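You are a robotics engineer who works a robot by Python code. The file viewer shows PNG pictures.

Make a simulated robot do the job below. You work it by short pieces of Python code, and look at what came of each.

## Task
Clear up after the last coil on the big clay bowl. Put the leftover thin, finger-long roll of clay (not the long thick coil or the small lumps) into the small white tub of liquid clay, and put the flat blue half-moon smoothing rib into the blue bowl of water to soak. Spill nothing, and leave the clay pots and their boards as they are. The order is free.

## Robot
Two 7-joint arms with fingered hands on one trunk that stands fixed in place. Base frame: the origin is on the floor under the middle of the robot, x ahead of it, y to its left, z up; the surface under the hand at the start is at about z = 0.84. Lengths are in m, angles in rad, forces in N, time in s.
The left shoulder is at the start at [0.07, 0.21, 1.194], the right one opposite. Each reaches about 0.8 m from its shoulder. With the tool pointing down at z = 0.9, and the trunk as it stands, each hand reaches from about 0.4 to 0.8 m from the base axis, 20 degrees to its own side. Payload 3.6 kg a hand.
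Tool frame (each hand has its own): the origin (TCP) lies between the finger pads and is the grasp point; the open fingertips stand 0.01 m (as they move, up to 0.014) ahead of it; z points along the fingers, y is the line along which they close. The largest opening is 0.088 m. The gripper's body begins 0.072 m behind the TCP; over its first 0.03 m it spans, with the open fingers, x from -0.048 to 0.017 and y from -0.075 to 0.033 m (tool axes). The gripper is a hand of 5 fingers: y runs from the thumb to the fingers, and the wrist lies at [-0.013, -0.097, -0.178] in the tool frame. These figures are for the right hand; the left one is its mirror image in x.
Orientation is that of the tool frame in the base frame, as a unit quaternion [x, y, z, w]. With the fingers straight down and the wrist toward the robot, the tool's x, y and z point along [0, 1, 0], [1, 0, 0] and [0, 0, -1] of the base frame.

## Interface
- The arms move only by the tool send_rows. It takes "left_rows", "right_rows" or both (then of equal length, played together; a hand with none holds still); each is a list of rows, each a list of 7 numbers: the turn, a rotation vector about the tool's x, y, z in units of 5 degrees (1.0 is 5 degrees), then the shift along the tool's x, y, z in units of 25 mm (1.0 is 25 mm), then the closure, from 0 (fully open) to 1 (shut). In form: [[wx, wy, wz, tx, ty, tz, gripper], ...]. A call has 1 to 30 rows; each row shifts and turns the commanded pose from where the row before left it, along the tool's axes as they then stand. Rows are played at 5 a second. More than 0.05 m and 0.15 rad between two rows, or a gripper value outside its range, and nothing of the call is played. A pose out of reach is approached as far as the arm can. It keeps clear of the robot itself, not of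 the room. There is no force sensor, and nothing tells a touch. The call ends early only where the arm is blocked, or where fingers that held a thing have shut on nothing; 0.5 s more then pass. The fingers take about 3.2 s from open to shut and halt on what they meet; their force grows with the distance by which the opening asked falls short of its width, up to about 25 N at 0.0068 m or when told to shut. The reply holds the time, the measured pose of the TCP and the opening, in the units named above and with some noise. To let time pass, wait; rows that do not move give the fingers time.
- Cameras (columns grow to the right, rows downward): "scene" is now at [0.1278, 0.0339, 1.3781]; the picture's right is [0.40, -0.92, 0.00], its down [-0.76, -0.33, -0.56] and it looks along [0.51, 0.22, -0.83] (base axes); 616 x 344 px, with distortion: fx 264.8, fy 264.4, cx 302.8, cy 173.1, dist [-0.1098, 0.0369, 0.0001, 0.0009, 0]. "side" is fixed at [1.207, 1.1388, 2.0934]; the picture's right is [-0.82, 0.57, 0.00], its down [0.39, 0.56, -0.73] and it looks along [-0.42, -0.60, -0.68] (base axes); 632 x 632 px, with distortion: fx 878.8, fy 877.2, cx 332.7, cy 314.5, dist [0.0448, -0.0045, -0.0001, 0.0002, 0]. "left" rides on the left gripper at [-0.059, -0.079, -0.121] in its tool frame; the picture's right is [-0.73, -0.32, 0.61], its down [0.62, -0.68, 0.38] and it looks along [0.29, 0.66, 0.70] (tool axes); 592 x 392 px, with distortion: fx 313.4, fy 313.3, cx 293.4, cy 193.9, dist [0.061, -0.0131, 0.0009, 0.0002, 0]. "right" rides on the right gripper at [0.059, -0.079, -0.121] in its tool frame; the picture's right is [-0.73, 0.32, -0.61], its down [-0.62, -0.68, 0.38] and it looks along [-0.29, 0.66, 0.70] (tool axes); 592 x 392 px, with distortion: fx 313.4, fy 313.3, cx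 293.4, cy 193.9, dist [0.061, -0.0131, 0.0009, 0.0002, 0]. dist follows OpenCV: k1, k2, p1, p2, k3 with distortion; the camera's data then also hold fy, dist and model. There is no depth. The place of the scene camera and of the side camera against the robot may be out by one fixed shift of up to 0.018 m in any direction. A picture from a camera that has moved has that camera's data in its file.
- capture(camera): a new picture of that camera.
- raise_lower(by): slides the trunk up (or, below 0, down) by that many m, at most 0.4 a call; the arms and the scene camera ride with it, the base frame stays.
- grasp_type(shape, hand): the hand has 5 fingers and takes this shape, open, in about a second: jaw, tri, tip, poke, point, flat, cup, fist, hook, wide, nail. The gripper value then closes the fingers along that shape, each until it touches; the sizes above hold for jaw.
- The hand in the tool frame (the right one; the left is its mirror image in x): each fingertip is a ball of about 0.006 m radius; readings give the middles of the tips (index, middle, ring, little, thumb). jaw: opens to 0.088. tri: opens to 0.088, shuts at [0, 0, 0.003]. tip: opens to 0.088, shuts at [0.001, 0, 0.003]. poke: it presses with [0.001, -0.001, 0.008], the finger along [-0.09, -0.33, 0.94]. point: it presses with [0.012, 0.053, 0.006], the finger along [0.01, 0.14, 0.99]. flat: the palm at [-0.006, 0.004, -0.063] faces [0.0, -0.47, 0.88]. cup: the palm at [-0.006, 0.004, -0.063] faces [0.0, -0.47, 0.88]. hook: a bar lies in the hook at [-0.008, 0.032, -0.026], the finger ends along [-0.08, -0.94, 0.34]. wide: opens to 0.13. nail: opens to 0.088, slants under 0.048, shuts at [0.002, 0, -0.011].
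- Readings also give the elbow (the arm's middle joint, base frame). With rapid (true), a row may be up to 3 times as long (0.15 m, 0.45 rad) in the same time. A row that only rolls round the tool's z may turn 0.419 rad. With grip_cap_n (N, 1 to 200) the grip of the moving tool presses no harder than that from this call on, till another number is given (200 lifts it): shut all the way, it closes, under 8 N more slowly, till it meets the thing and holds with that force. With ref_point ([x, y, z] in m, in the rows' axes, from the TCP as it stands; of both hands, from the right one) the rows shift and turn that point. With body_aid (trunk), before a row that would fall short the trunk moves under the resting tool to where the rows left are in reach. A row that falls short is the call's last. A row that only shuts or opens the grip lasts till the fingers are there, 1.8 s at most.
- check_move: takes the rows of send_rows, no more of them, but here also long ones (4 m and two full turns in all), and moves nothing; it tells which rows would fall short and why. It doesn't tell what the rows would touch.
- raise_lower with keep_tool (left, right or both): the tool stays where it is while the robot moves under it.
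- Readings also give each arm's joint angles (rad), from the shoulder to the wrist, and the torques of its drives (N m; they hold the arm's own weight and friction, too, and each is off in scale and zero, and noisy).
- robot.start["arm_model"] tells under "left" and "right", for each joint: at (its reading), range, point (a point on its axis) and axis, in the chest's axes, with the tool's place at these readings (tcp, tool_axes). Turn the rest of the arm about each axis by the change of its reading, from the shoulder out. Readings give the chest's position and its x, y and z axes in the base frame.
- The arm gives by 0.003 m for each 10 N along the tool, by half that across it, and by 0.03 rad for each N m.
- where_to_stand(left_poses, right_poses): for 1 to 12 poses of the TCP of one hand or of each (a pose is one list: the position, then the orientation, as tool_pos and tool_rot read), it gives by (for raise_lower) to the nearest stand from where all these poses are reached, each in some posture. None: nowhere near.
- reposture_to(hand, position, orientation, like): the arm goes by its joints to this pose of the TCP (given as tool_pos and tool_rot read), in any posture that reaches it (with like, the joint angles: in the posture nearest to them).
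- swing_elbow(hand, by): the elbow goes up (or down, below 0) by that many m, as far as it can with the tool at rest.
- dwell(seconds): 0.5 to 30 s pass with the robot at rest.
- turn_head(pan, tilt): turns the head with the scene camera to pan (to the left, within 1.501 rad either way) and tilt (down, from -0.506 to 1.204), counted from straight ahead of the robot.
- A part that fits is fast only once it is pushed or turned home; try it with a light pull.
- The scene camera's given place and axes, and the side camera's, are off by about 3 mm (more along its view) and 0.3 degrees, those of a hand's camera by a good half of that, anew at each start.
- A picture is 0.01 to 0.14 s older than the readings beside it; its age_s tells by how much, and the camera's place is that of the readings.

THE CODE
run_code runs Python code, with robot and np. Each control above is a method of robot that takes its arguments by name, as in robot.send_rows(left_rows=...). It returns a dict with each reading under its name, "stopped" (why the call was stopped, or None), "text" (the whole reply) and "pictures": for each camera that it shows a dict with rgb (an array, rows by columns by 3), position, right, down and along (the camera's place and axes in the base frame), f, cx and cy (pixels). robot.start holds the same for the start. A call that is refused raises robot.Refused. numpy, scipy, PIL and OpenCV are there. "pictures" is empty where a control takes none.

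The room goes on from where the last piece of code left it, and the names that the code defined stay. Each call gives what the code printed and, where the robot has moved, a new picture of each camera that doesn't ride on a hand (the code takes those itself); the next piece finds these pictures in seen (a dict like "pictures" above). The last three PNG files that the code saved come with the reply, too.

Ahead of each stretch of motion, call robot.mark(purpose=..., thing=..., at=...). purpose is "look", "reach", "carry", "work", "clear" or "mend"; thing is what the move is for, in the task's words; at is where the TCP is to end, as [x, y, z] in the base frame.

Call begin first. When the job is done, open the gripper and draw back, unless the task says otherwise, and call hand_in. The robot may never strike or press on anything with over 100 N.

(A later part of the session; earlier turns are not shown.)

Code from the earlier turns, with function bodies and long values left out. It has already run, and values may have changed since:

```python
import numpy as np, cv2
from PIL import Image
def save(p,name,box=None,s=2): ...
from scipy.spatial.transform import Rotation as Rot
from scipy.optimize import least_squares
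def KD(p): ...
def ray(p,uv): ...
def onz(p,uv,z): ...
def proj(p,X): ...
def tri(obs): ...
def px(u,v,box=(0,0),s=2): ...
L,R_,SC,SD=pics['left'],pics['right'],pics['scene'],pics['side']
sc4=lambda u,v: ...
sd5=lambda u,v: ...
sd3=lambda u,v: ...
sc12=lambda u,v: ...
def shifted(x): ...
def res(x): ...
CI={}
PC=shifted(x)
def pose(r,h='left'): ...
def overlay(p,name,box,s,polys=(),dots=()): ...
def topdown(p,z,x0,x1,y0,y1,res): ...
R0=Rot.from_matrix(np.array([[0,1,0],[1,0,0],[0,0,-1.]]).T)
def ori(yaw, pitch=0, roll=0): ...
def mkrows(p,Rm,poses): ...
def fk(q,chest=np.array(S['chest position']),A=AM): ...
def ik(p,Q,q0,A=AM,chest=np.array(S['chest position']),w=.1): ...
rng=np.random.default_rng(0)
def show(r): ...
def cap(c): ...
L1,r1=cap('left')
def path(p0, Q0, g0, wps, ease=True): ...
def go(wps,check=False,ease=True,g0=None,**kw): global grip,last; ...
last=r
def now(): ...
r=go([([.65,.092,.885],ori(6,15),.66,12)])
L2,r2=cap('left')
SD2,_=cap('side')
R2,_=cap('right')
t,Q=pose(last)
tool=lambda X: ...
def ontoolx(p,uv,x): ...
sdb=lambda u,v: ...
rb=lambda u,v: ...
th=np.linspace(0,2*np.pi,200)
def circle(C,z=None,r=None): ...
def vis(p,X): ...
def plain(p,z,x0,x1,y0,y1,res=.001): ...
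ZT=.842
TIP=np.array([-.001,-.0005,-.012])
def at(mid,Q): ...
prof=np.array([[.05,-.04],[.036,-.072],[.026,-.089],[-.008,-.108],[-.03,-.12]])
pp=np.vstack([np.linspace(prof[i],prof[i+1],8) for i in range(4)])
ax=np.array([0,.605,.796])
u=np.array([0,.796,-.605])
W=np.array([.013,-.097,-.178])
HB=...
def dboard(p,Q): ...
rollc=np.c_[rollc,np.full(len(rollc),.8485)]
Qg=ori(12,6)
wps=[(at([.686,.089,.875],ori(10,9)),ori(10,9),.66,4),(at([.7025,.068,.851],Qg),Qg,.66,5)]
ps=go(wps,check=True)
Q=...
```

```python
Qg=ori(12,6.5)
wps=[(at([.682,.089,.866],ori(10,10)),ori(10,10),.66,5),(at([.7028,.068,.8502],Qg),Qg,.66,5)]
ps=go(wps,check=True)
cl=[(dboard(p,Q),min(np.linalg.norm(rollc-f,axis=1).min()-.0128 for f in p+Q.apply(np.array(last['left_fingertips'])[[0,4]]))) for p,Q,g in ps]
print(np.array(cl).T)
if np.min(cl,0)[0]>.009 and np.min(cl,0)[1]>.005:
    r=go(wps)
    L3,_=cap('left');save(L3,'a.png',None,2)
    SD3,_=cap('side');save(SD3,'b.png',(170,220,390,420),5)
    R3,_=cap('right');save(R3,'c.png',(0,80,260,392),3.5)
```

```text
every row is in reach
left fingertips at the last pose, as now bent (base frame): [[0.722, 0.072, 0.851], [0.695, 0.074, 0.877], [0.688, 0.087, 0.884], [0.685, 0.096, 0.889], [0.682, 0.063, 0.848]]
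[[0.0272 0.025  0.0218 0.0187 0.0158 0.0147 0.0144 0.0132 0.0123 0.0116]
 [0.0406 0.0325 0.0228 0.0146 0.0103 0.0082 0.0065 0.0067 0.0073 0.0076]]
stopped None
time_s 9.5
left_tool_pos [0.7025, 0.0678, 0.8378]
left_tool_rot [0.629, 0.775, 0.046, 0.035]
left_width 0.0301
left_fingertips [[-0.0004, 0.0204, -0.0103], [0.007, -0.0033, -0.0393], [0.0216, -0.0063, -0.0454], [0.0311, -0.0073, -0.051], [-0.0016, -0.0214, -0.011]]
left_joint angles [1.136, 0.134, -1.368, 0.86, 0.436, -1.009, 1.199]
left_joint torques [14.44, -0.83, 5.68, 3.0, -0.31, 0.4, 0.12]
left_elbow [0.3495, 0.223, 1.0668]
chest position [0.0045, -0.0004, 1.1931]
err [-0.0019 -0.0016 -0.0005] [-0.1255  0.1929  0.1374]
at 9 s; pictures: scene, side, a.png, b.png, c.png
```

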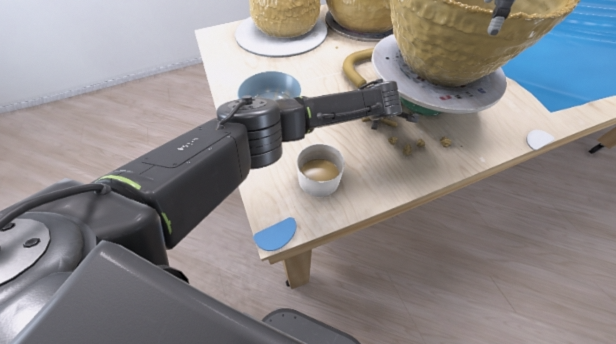

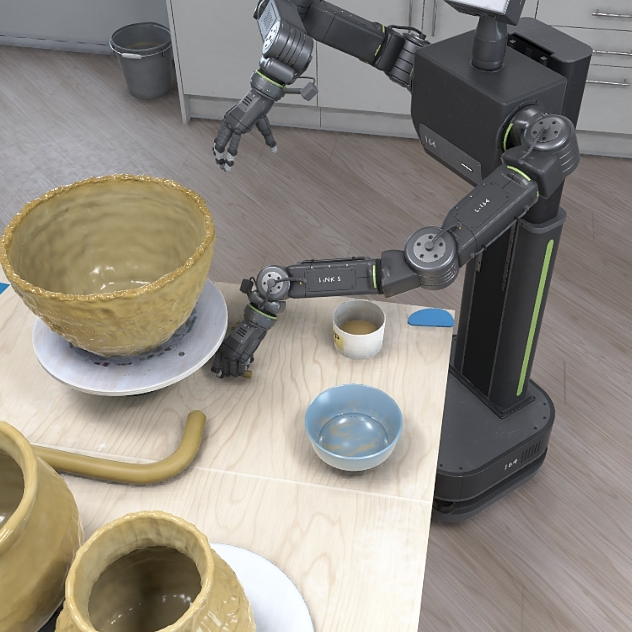

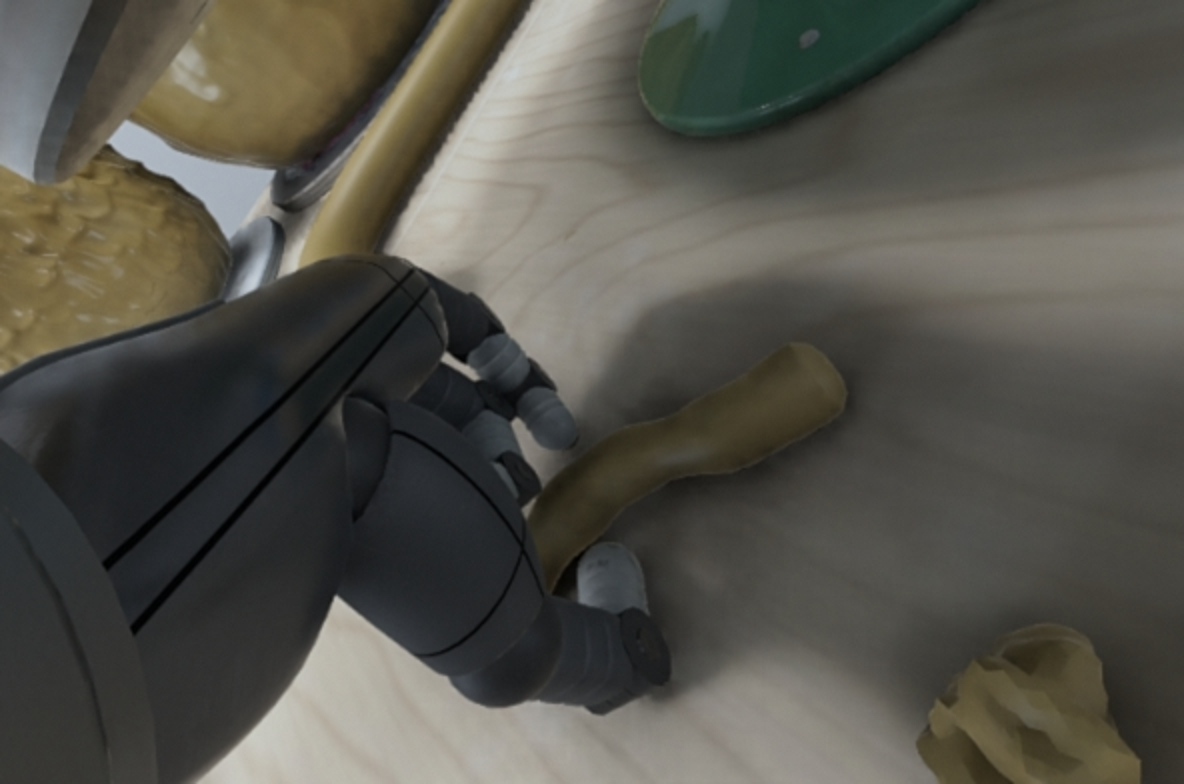

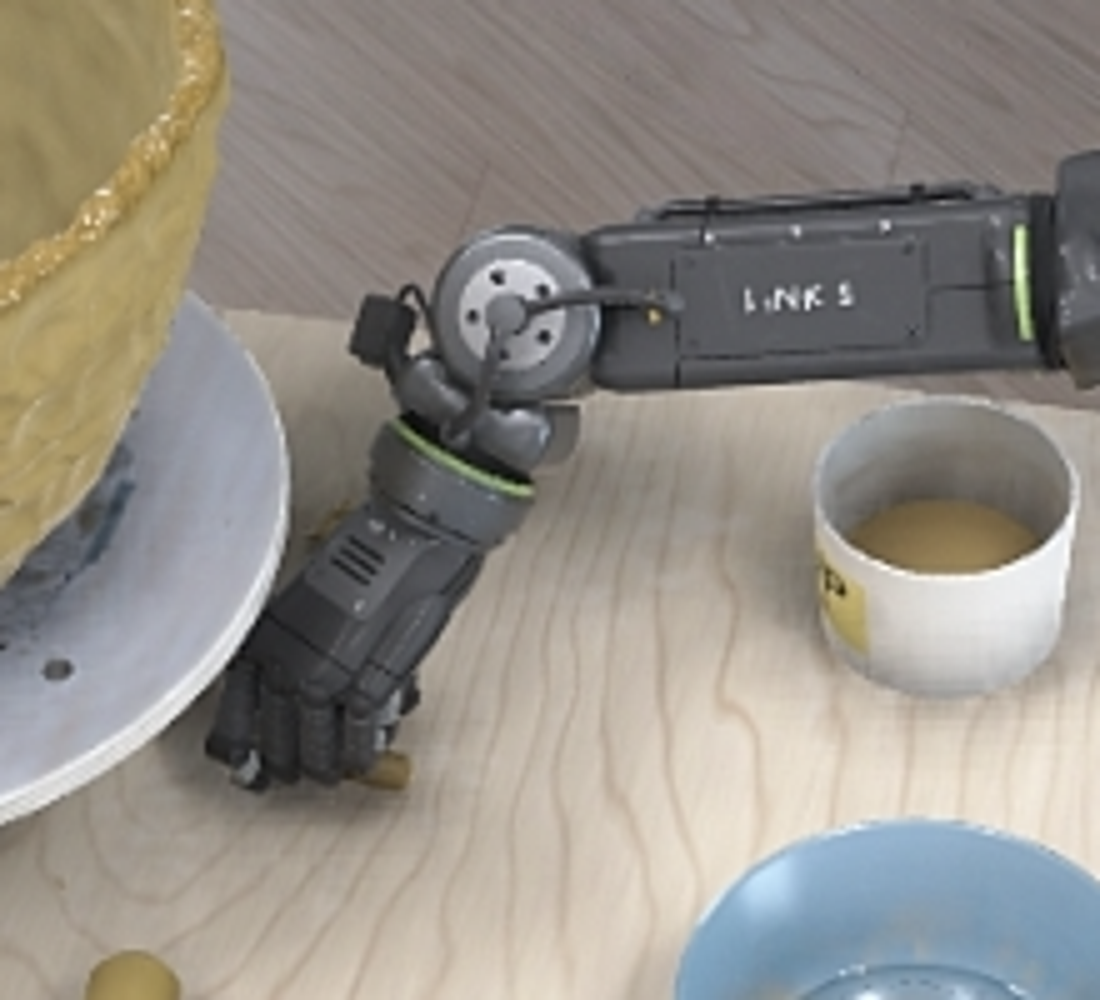

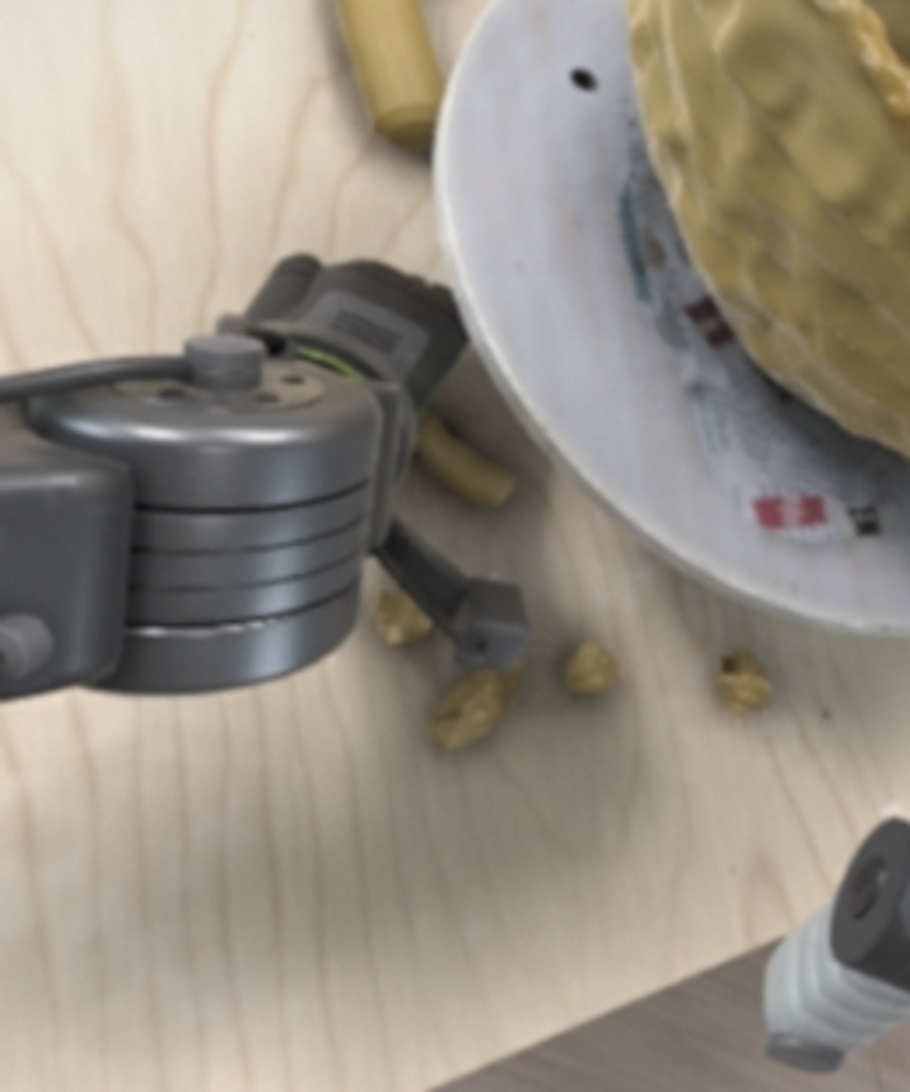

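```python
def plain(p,z,x0,x1,y0,y1,res=.001):
    X,Y=np.meshgrid(np.arange(x1,x0,-res),np.arange(y1,y0,-res),indexing='ij')
    uv=proj(p,np.c_[X.ravel(),Y.ravel(),np.full(X.size,z)]).reshape(*X.shape,2).astype(np.float32)
    g=np.log(np.maximum(cv2.remap(p['rgb'].astype(np.float32).mean(2),uv[...,0],uv[...,1],cv2.INTER_CUBIC,borderMode=cv2.BORDER_REPLICATE),1))
    return cv2.GaussianBlur(g,(0,0),.8)-cv2.GaussianBlur(g,(0,0),2.5)
for a,b in [(L,L2),(L,L3),(L1,L2),(L1,L3),(L2,L3),(R_,L3)]:
    zs=np.arange(.832,.852,.0005);c=[np.corrcoef(plain(a,z,.745,.79,.06,.11).ravel(),plain(b,z,.745,.79,.06,.11).ravel())[0,1] for z in zs];print(zs[np.argmax(c)],max(c))
t,Q=pose(last);print(t+Q.apply(last['left_fingertips']))
Image.fromarray(np.vstack([np.hstack([topdown(p,z,.66,.73,-.01,.11,.00025) for z in [.845,.847,.849]]) for p in [L2,L3,R_]])).save('b.png')
```

```text
0.8419999999999989 0.5425686914903719
0.840499999999999 0.1742492086340346
0.8444999999999986 0.5486435589251797
0.8414999999999989 0.19425219388499865
0.8354999999999996 0.21736034924101666
0.8384999999999992 0.11354786286343257
[[0.7213 0.0713 0.8504]
 [0.6934 0.0729 0.8765]
 [0.6868 0.0864 0.8822]
 [0.6833 0.0954 0.8877]
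 [0.6808 0.0616 0.8463]]
at 9 s; pictures: b.png
```

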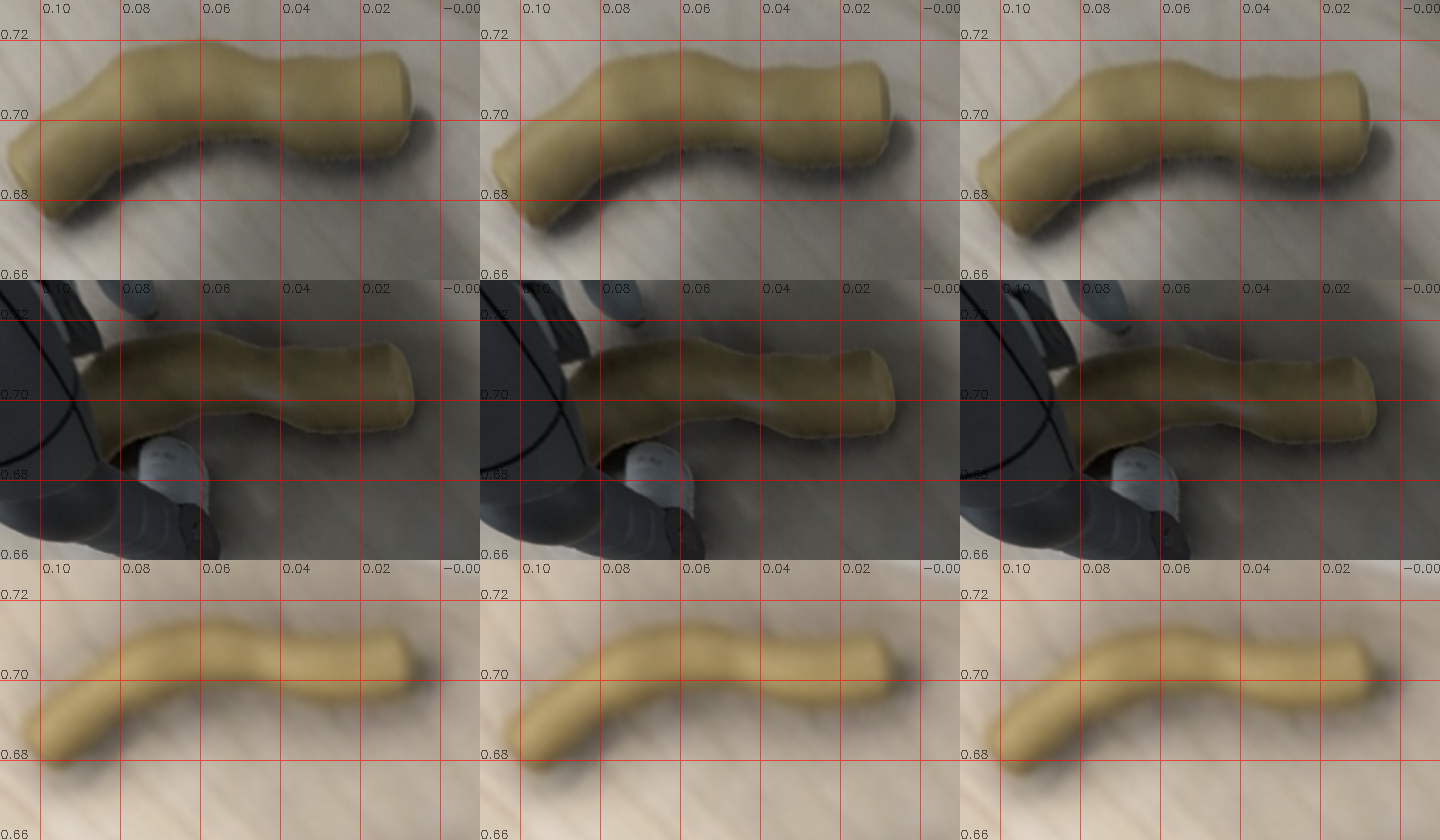

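```python
t,Q=pose(last)
rows=mkrows(t,Q,[(t+[.0015,.0005,-.0015],Q,.66)])+[[0,0,0,0,0,0,1]]*2
last=robot.send_rows(left_rows=rows,grip_cap_n=5);grip=1.;show(last)
L4,_=cap('left');save(L4,'a.png',None,2)
```

```text
stopped None
time_s 11.7
left_tool_pos [0.7064, 0.0689, 0.8377]
left_tool_rot [0.629, 0.775, 0.046, 0.035]
left_width 0.0105
left_fingertips [[-0.0024, 0.0102, -0.0098], [0.007, -0.0028, -0.0459], [0.0199, -0.0048, -0.0525], [0.0302, -0.0064, -0.0573], [-0.0021, -0.015, -0.0117]]
left_joint angles [1.136, 0.126, -1.367, 0.838, 0.438, -0.995, 1.194]
left_joint torques [13.62, -0.6, 5.62, 2.98, -0.17, 0.26, 0.07]
left_elbow [0.3509, 0.2253, 1.0699]
chest position [0.0044, -0.0002, 1.1931]
at 12 s; pictures: scene, side, a.png
```

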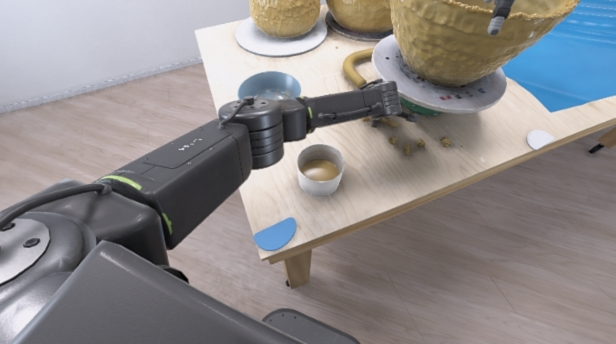

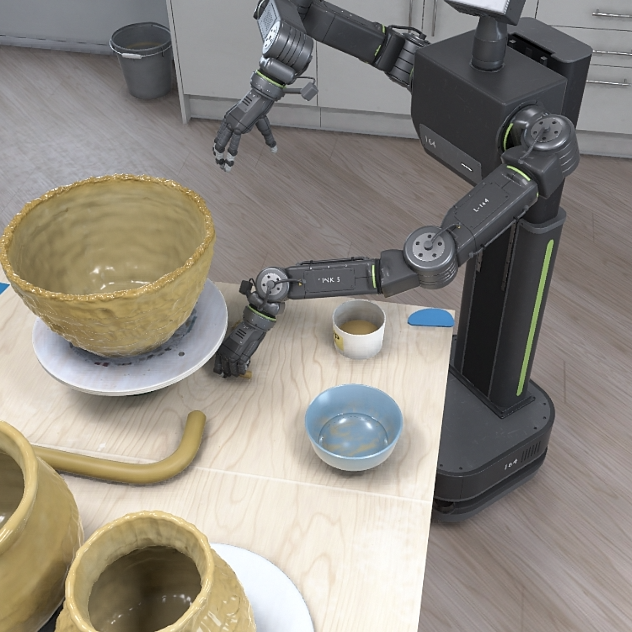

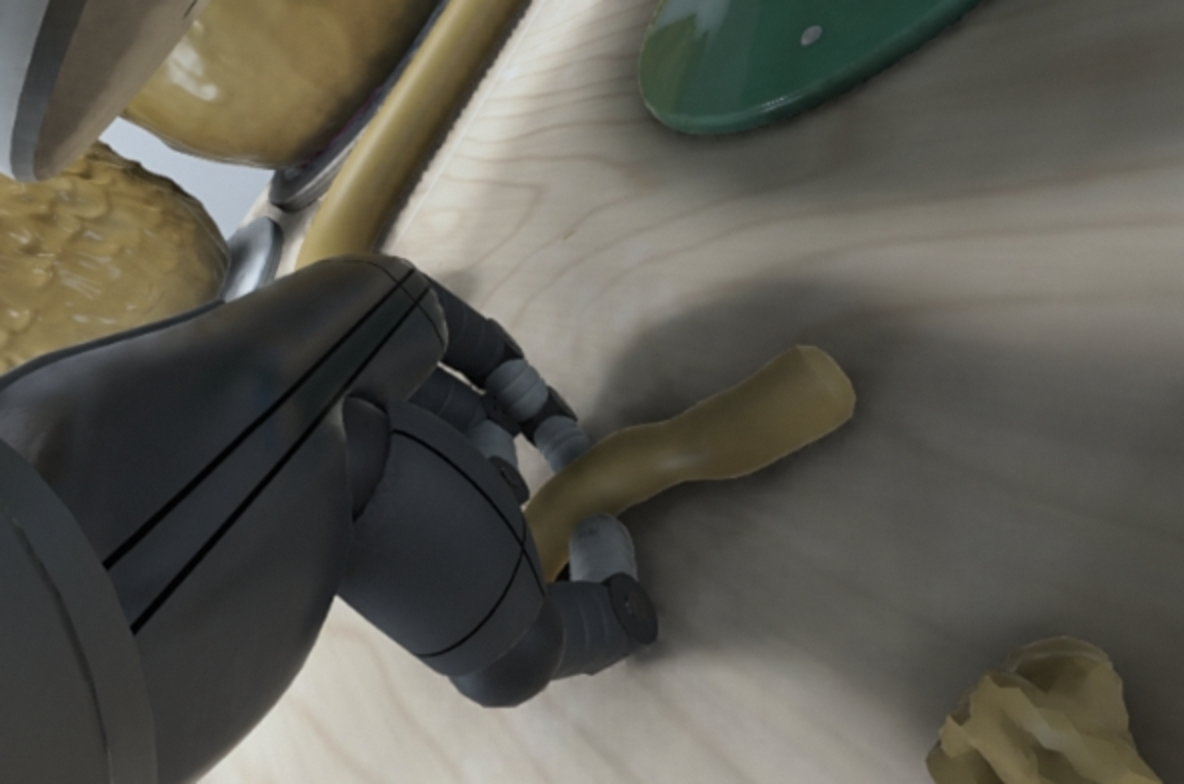

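```python
ZT=.840
robot.mark(purpose='carry',thing='thin finger-long roll of clay',at=[.47,.14,.915])
t,Q=pose(last)
wps=[(t+[-.007,.004,.006],Q,1,2),(t+[-.04,.02,.03],ori(8,9),1,3),([.61,.115,.935],ori(-10,10,5),1,5)]
ps=go(wps,check=True);cl=[dboard(p,Q) for p,Q,g in ps];print(np.array(cl))
if min(cl)>.009:
    go(wps)
    L5,_=cap('left');save(L5,'a.png',None,2)
    SD5,_=cap('side');save(SD5,'b.png',(190,220,410,420),5)
    R5,_=cap('right');save(R5,'c.png',(0,80,260,392),3.5)
```

```text
every row is in reach
left fingertips at the last pose, as now bent (base frame): [[0.616, 0.111, 0.945], [0.598, 0.12, 0.98], [0.597, 0.134, 0.987], [0.597, 0.142, 0.991], [0.592, 0.115, 0.943]]
[0.0109 0.0101 0.0104 0.0123 0.0198 0.0259 0.032  0.0447 0.056  0.0612]
stopped None
time_s 14.3
left_tool_pos [0.6087, 0.1148, 0.9328]
left_tool_rot [0.76, 0.643, 0.088, 0.039]
left_width 0.0097
left_fingertips [[-0.0029, 0.0091, -0.0096], [0.0072, -0.0026, -0.0487], [0.0199, -0.0048, -0.0525], [0.0305, -0.0047, -0.0583], [-0.001, -0.0152, -0.012]]
left_joint angles [1.189, 0.656, -1.381, 1.745, 0.534, -1.154, 1.025]
left_joint torques [11.94, 1.08, 9.03, 2.51, -0.27, 0.42, 0.06]
left_elbow [0.3131, 0.3752, 1.1041]
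chest position [0.004, 0.0003, 1.1947]
err [-0.0013 -0.0002 -0.0022] [ 0.0763 -0.1252 -0.0359]
at 14 s; pictures: scene, side, a.png, b.png, c.png
```

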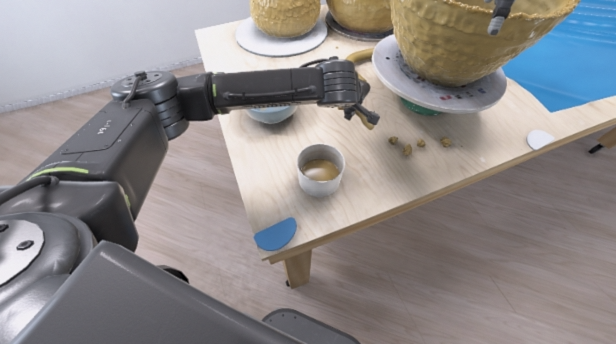

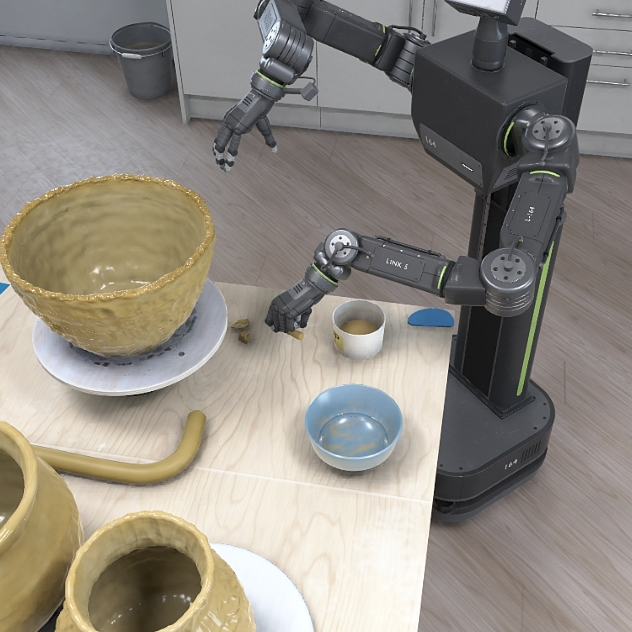

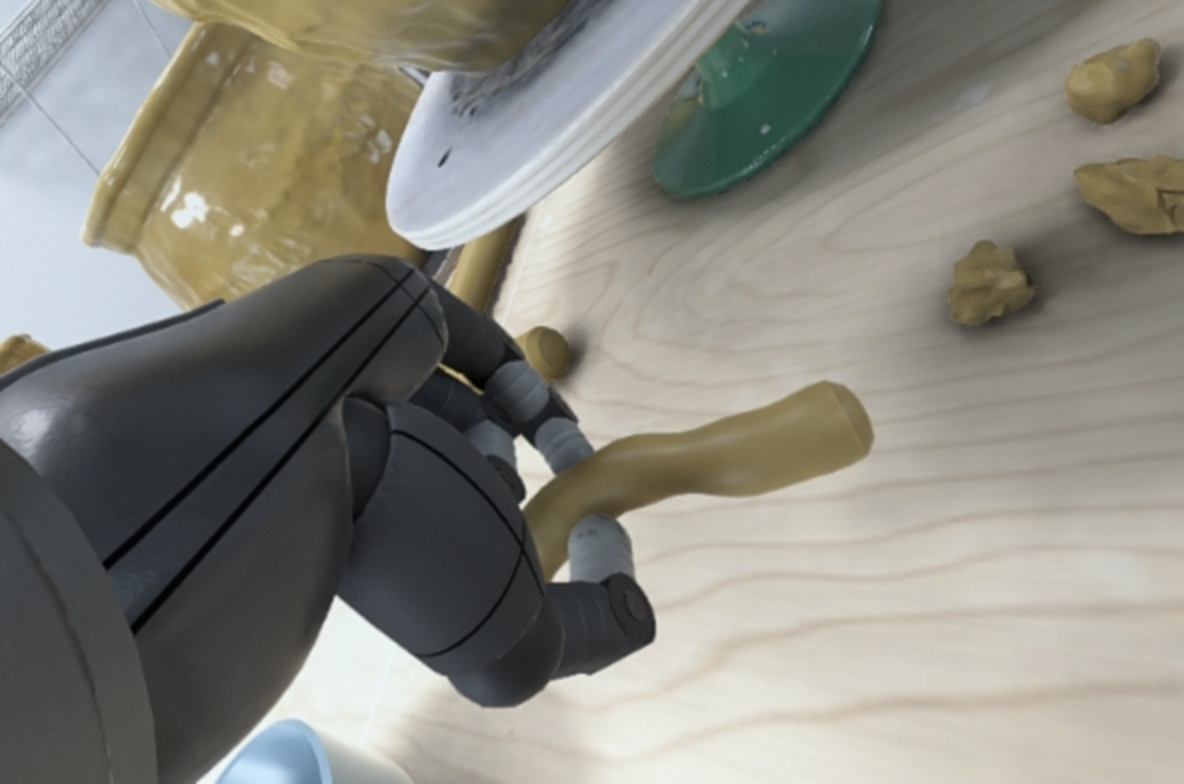

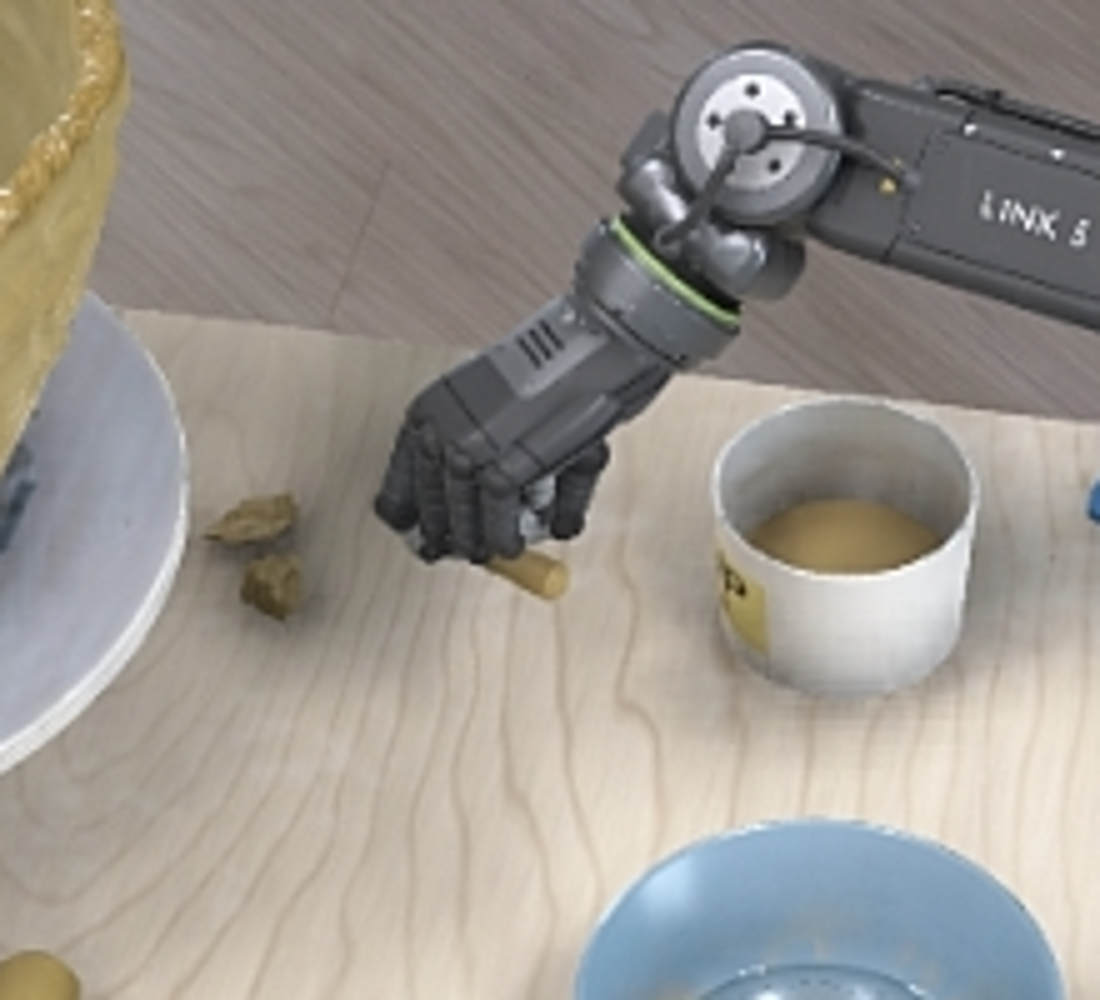

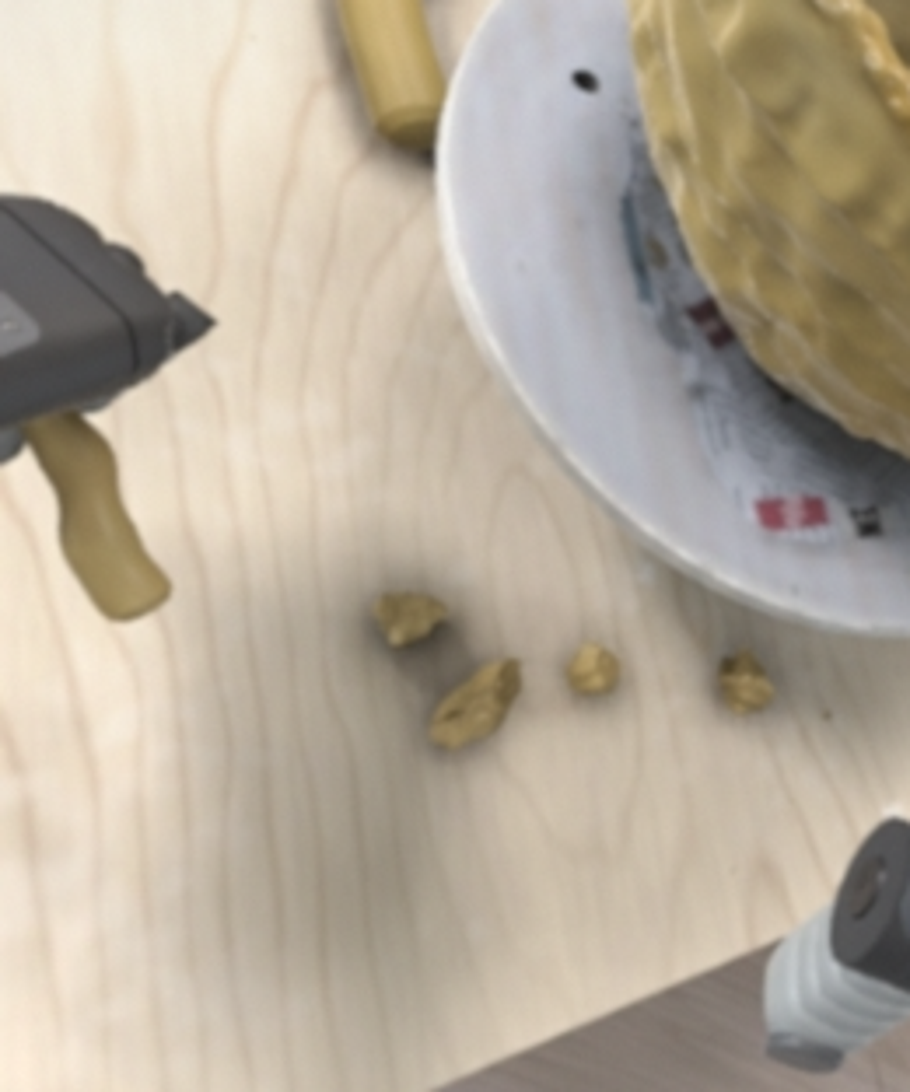

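```python
t,Q=pose(last)
X,e=tri([(L5,px(850,418)),(R5,rb(140,603))]);EB=tool(X);print(EB,e)
o,d=ray(PC['side'],px(556,581,(190,220),5))
ss=np.linspace(1.5,1.8,3000);C=tool(o+ss[:,None]*d);k=np.argmin(np.abs(np.linalg.norm(C-EB,axis=1)-.096)+np.abs(np.linalg.norm(C-[-.002,-.003,-.011],axis=1)-.041)+(C[:,0]<0));EA=C[k];print(EA,np.linalg.norm(EA-EB))
# liquid level and tub bottom
for z in [.855,.86,.865,.87,.875,.88]: print(z,np.linalg.norm(onz(PC['side'],sd5(397,250),z)[:2]-CI['tub'][:2]),np.linalg.norm(onz(PC['scene'],sc4(483,636),z)[:2]-CI['tub'][:2]))
print('foot',np.linalg.norm(onz(PC['side'],sd5(393,446),.843)[:2]-CI['tub'][:2]),np.linalg.norm(onz(PC['scene'],sc4(480,785),.843)[:2]-CI['tub'][:2]))
M=np.array([-.002,-.003,-.011])
RL=np.vstack([np.linspace(EB,M,8),np.linspace(M,EA,6)])
def seg(a,b,r,n=5): return [np.r_[p,r] for p in np.linspace(a,b,n)]
HS=np.array(seg([-.001,-.021,-.012],[-.001,-.043,-.021],.009)+seg([-.001,-.043,-.021],[0,-.047,-.055],.011)+seg([0,-.047,-.055],[0,-.04,-.09],.017)+seg([-.001,.02,-.011],[-.002,.043,-.035],.009)+seg([-.002,.043,-.035],[-.008,.02,-.075],.012)+seg([-.062,-.087,-.13],[0,-.06,-.12],.02))
TB=np.array([.457,.14,.911,.0515])
def dtub(X):
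    rr=np.linalg.norm(X[:,:2]-TB[:2],axis=1)-(TB[3]-.001-np.clip(TB[2]-X[:,2],0,1)*.04);return np.hypot(rr,np.maximum(X[:,2]-TB[2],0))-.001
def clr(p,Q): return (dtub(p+Q.apply(RL))-.007).min(),(dtub(p+Q.apply(HS[:,:3]))-HS[:,3]).min()
from scipy.optimize import minimize
for rl in [35,45,55]:
  for pit in [0,-10,-20]:
    Qr=Rot.from_euler('z',-70,degrees=True)*R0*Rot.from_euler('x',-pit,degrees=True)*Rot.from_euler('y',rl,degrees=True)
    z=.873-Qr.apply(EB)[2]
    def f(xy):
        p=np.r_[xy,z];X=p+Qr.apply(RL);return -min(*clr(p,Qr),.0495-.006-np.linalg.norm(X[:,:2]-TB[:2],axis=1).max())
    s=minimize(f,TB[:2]+[.015,0],method='Nelder-Mead');p=np.r_[s.x,z]
    print(rl,pit,p,round(-s.fun,4),np.round(clr(p,Qr),4),p+Qr.apply(EA),p+Qr.apply(EB))
```

```text
[-0.0554 -0.0191 -0.0036] [array([ 0.3, -0.1]), array([ 0. , -0.1])]
[ 0.0391 -0.0123 -0.0187] 0.09592865716640893
0.855 0.052887672725834646 0.05128338693582878
0.86 0.047610952611191304 0.047553627410559296
0.865 0.04233439967327971 0.04382451481675473
0.87 0.037058085323052756 0.040096229656601284
0.875 0.03178212838823361 0.03636902639823031
0.88 0.026506742291791854 0.03264327563778994
foot 0.04704205834419232 0.04564954221388991
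35 0 [0.4722 0.1377 0.9018] 0.0046 [0.0051 0.0046] [0.488  0.1566 0.9395] [0.4211 0.1395 0.873 ]
35 -10 [0.4732 0.1535 0.8981] -0.0006 [-0.0005 -0.0006] [0.4914 0.1661 0.9374] [0.4205 0.1597 0.873 ]
35 -20 [0.464  0.1326 0.8936] -0.0062 [-0.0062 -0.0062] [0.4845 0.1387 0.9332] [0.4099 0.1426 0.873 ]
45 0 [0.4751 0.1384 0.9096] 0.0078 [0.0133 0.0078] [0.4845 0.1549 0.9505] [0.4294 0.1421 0.873 ]
45 -10 [0.4765 0.1559 0.9057] 0.003 [0.003 0.003] [0.4884 0.1656 0.9481] [0.4287 0.1653 0.873 ]
45 -20 [0.4601 0.1324 0.9009] -0.0061 [-0.006  -0.0061] [0.4745 0.1351 0.9435] [0.4105 0.1467 0.873 ]
55 0 [0.4772 0.139  0.9163] 0.0106 [0.0213 0.0106] [0.4797 0.153  0.959 ] [0.438  0.1451 0.873 ]
55 -10 [0.4808 0.158  0.9123] 0.0053 [0.0053 0.0053] [0.4859 0.1649 0.9566] [0.4392 0.1709 0.873 ]
55 -20 [0.4555 0.1329 0.9072] -0.0059 [-0.0059 -0.0059] [0.4632 0.1325 0.9515] [0.4117 0.1518 0.873 ]
at 14 s; pictures: none, as the robot has not moved
```

```python
Qr=ori(-70,2,50)
wps=[([.53,.13,.972],ori(-45,5,30),1,6),([.476,.138,.968],Qr,1,6)]
ps=go(wps,check=True);cl=np.array([clr(p,Q) for p,Q,g in ps]);print(cl.T)
if cl.min()>.012:
    go(wps)
    L6,_=cap('left');save(L6,'a.png',None,2)
    SD6,_=cap('side');save(SD6,'b.png',(270,200,490,400),5)
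```

```text
every row is in reach
left fingertips at the last pose, as now bent (base frame): [[0.47, 0.126, 0.974], [0.445, 0.13, 1.005], [0.448, 0.135, 1.019], [0.451, 0.136, 1.03], [0.462, 0.148, 0.976]]
[[0.0832 0.0696 0.0521 0.0363 0.0283 0.0278 0.0293 0.0334 0.0353 0.0311 0.0259 0.0238]
 [0.0528 0.0487 0.0476 0.052  0.0575 0.0591 0.0587 0.0597 0.0579 0.0572 0.0573 0.0574]]
Traceback (most recent call last):
  File "code18", line 6, in <module>
    go(wps)
    ~~^^^^^
  File "code9", line 18, in go
    last=robot.send_rows(left_rows=rows,**kw);grip=wps[-1][2];show(last)
Refused: row 4 steps farther than a row can; nothing moved
at 14 s; pictures: scene, side
```

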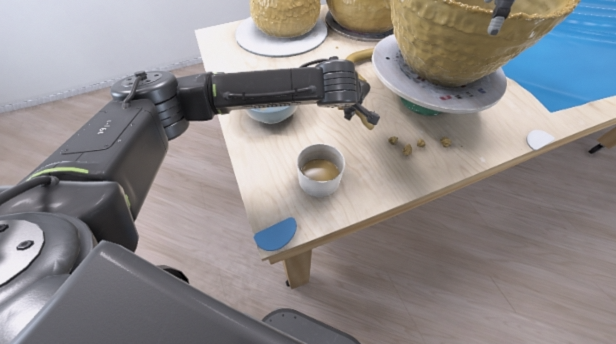

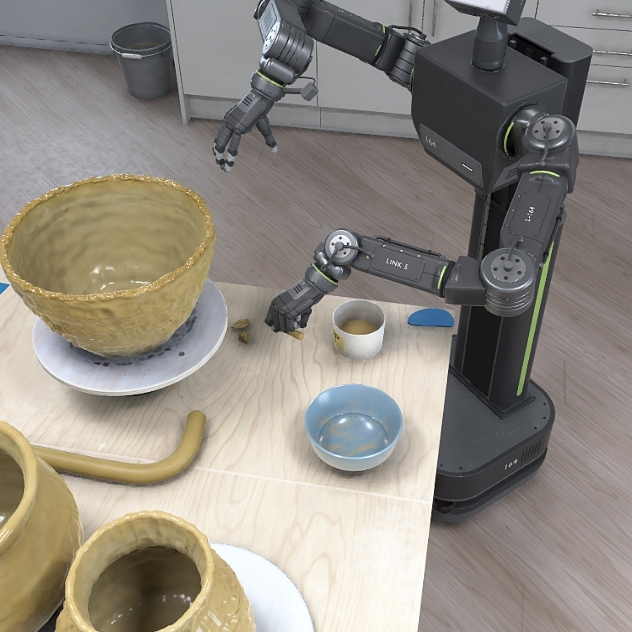

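```python
wps=[([.53,.13,.968],ori(-45,5,30),1,7),([.476,.138,.962],Qr,1,6)]
go(wps)
L6,_=cap('left');save(L6,'a.png',None,2)
SD6,_=cap('side');save(SD6,'b.png',(270,200,490,400),5)
t,Q=pose(last)
overlay(L6,'a.png',(0,0,592,392),2,[(vis(L6,circle(TB)),(255,0,0)),(vis(L6,circle(TB,.86,.046)),(0,255,0))],[(t+Q.apply([EA,EB]),(255,255,0))])
```

```text
stopped None
time_s 17.2
left_tool_pos [0.475, 0.1373, 0.9634]
left_tool_rot [0.891, 0.164, 0.418, -0.057]
left_width 0.0096
left_fingertips [[-0.0029, 0.0091, -0.0096], [0.0072, -0.0026, -0.0487], [0.0199, -0.0048, -0.0525], [0.0305, -0.0047, -0.0583], [-0.001, -0.0152, -0.012]]
left_joint angles [1.276, 1.059, -1.702, 2.398, 0.14, -0.948, 0.3]
left_joint torques [7.7, 1.58, 7.45, 3.38, -0.33, 0.35, 0.04]
left_elbow [0.2366, 0.4643, 1.1408]
chest position [0.0044, 0.0002, 1.1946]
err [-0.001  -0.0007  0.0014] [-0.0939 -0.0951  0.0284]
at 17 s; pictures: scene, side, b.png, a.png
```

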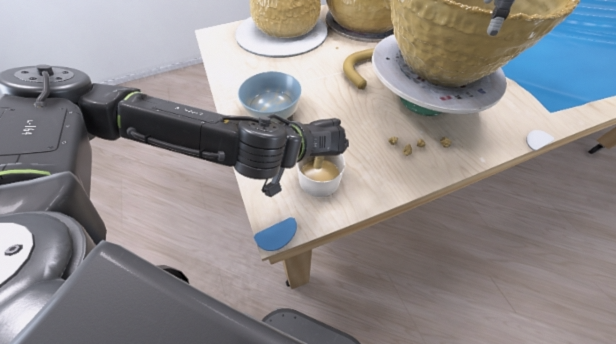

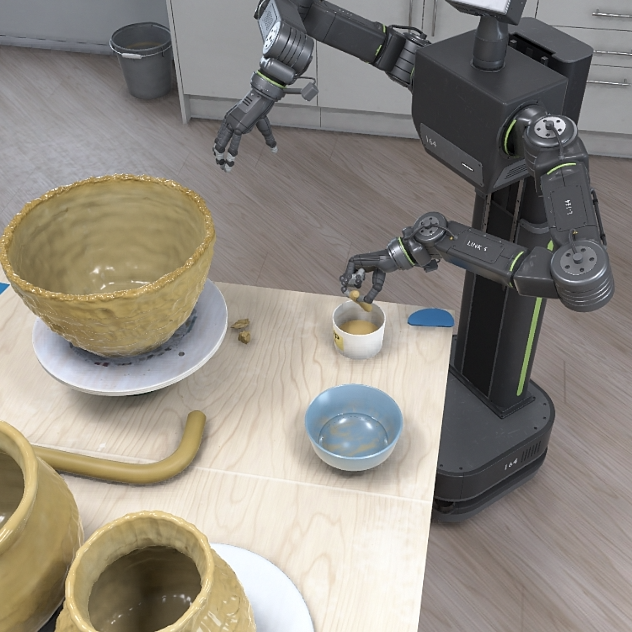

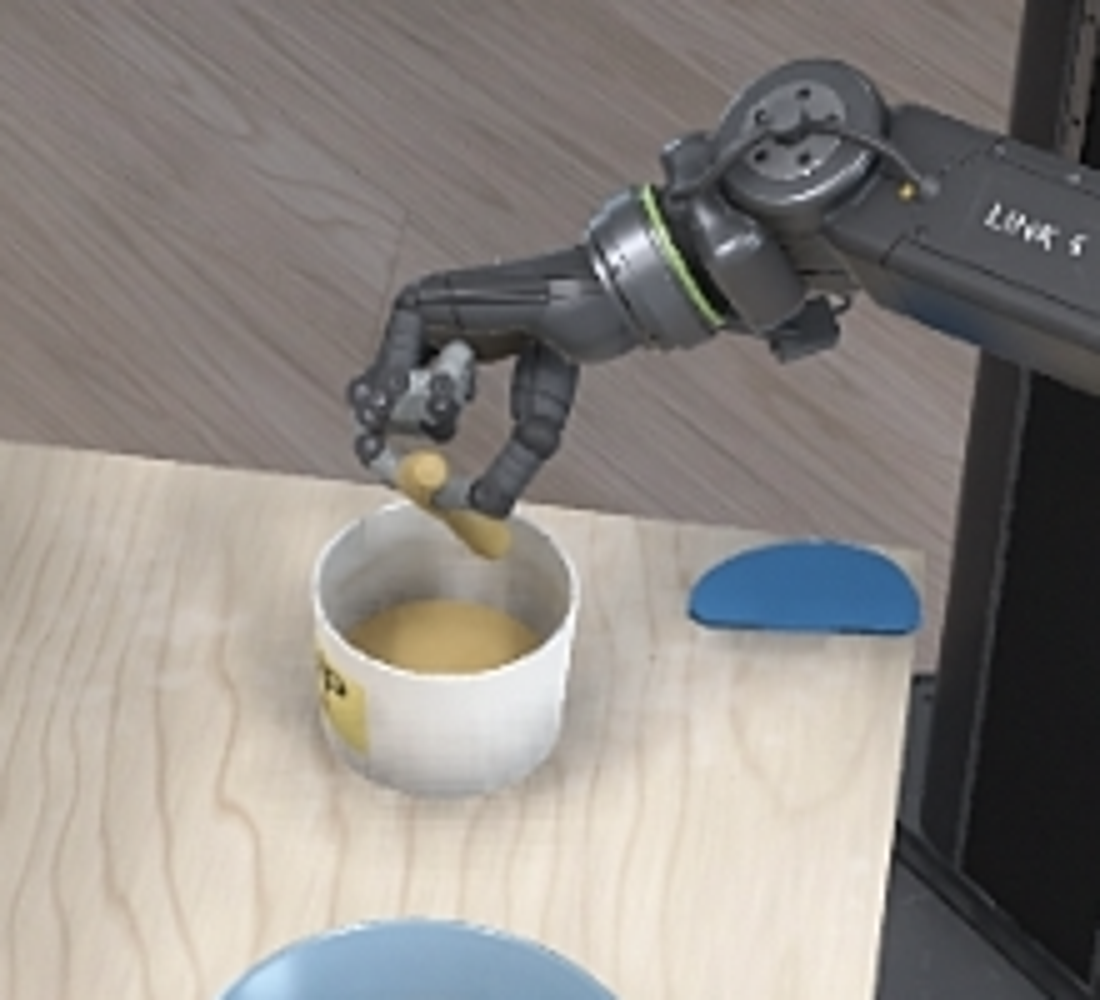

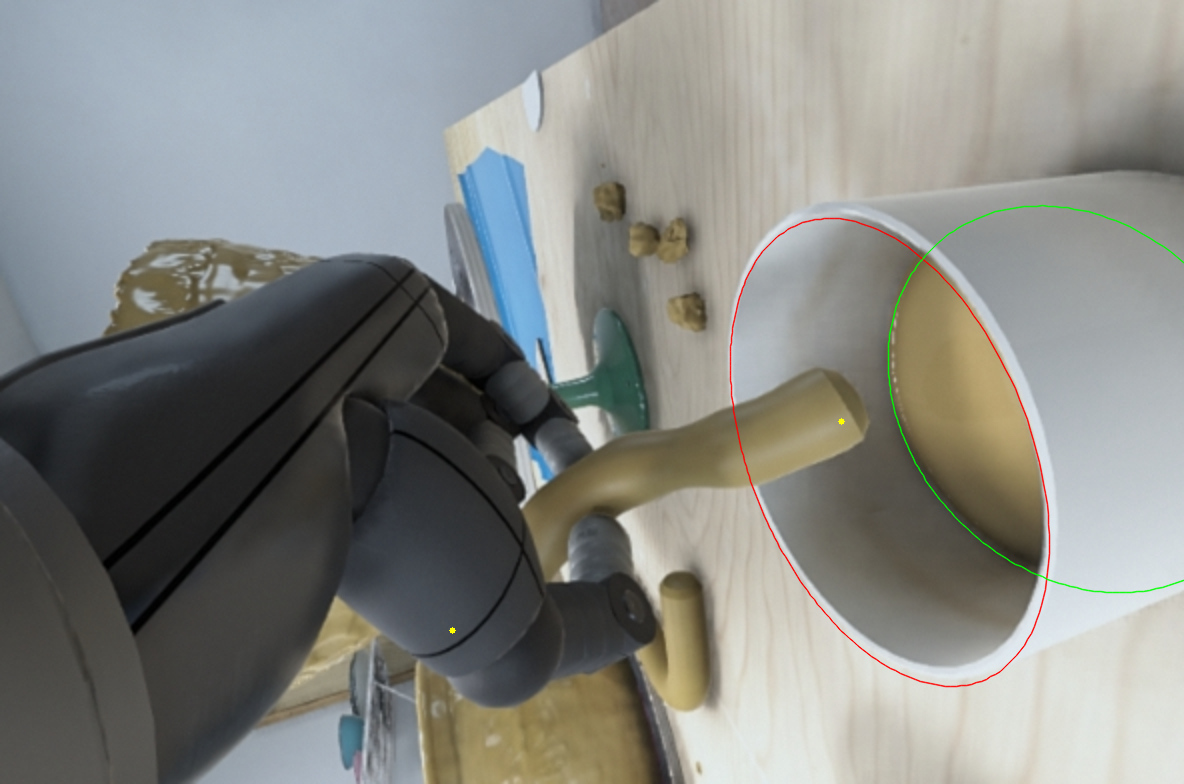

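```python
rim=[(730,330),(765,238),(840,201),(925,235),(1010,345),(1057,520),(1030,640),(965,680),(880,655),(790,555)]
def f(c): return np.r_[[(np.linalg.norm(onz(L6,px(*u),c[2])[:2]-c[:2])-c[3])/.001 for u in rim],(c[3]-.0515)/.001,(c[2]-.911)/.002]
s=least_squares(f,TB);print(s.x,s.fun);TB=s.x
z=.911
def f(xy):
    p=np.r_[xy,z];X=p+Qr.apply(RL);return -min(*clr(p,Qr),.0495-.006-np.linalg.norm(X[:,:2]-TB[:2],axis=1).max())
s=minimize(f,TB[:2]+[.015,0],method='Nelder-Mead');prel=np.r_[s.x,z];print(prel,-s.fun,prel+Qr.apply([EA,EB]))
if -s.fun>.006:
    go([(prel,Qr,1,6)])
    L7,_=cap('left');save(L7,'a.png',None,2)
    SD7,_=cap('side');save(SD7,'b.png',(300,250,420,370),8)
    SC7,_=cap('scene');save(SC7,'c.png',(260,110,380,220),8)
```

```text
[0.4537 0.1385 0.9114 0.0516] [ 0.6565 -0.4236  0.0387  0.2501 -0.1902 -0.2549  0.1314  0.2582  0.3332 -0.6645  0.1351  0.2051]
[0.4734 0.1359 0.911 ] 0.007682113792585748 [[0.4789 0.1525 0.9525]
 [0.4314 0.1394 0.8702]]
stopped None
time_s 18.8
left_tool_pos [0.4738, 0.1349, 0.9101]
left_tool_rot [0.891, 0.164, 0.418, -0.057]
left_width 0.0096
left_fingertips [[-0.0029, 0.0091, -0.0096], [0.0072, -0.0026, -0.0487], [0.0199, -0.0048, -0.0525], [0.0305, -0.0047, -0.0583], [-0.001, -0.0152, -0.012]]
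left_joint angles [1.122, 1.021, -1.721, 2.307, -0.058, -0.902, 0.368]
left_joint torques [7.2, 1.47, 7.06, 3.46, -0.39, 0.2, 0.11]
left_elbow [0.2325, 0.4572, 1.1091]
chest position [0.0045, 0.0002, 1.1946]
err [ 0.0004 -0.001  -0.0009] [-0.0939 -0.0951  0.0284]
at 19 s; pictures: scene, side, a.png, b.png, c.png
```

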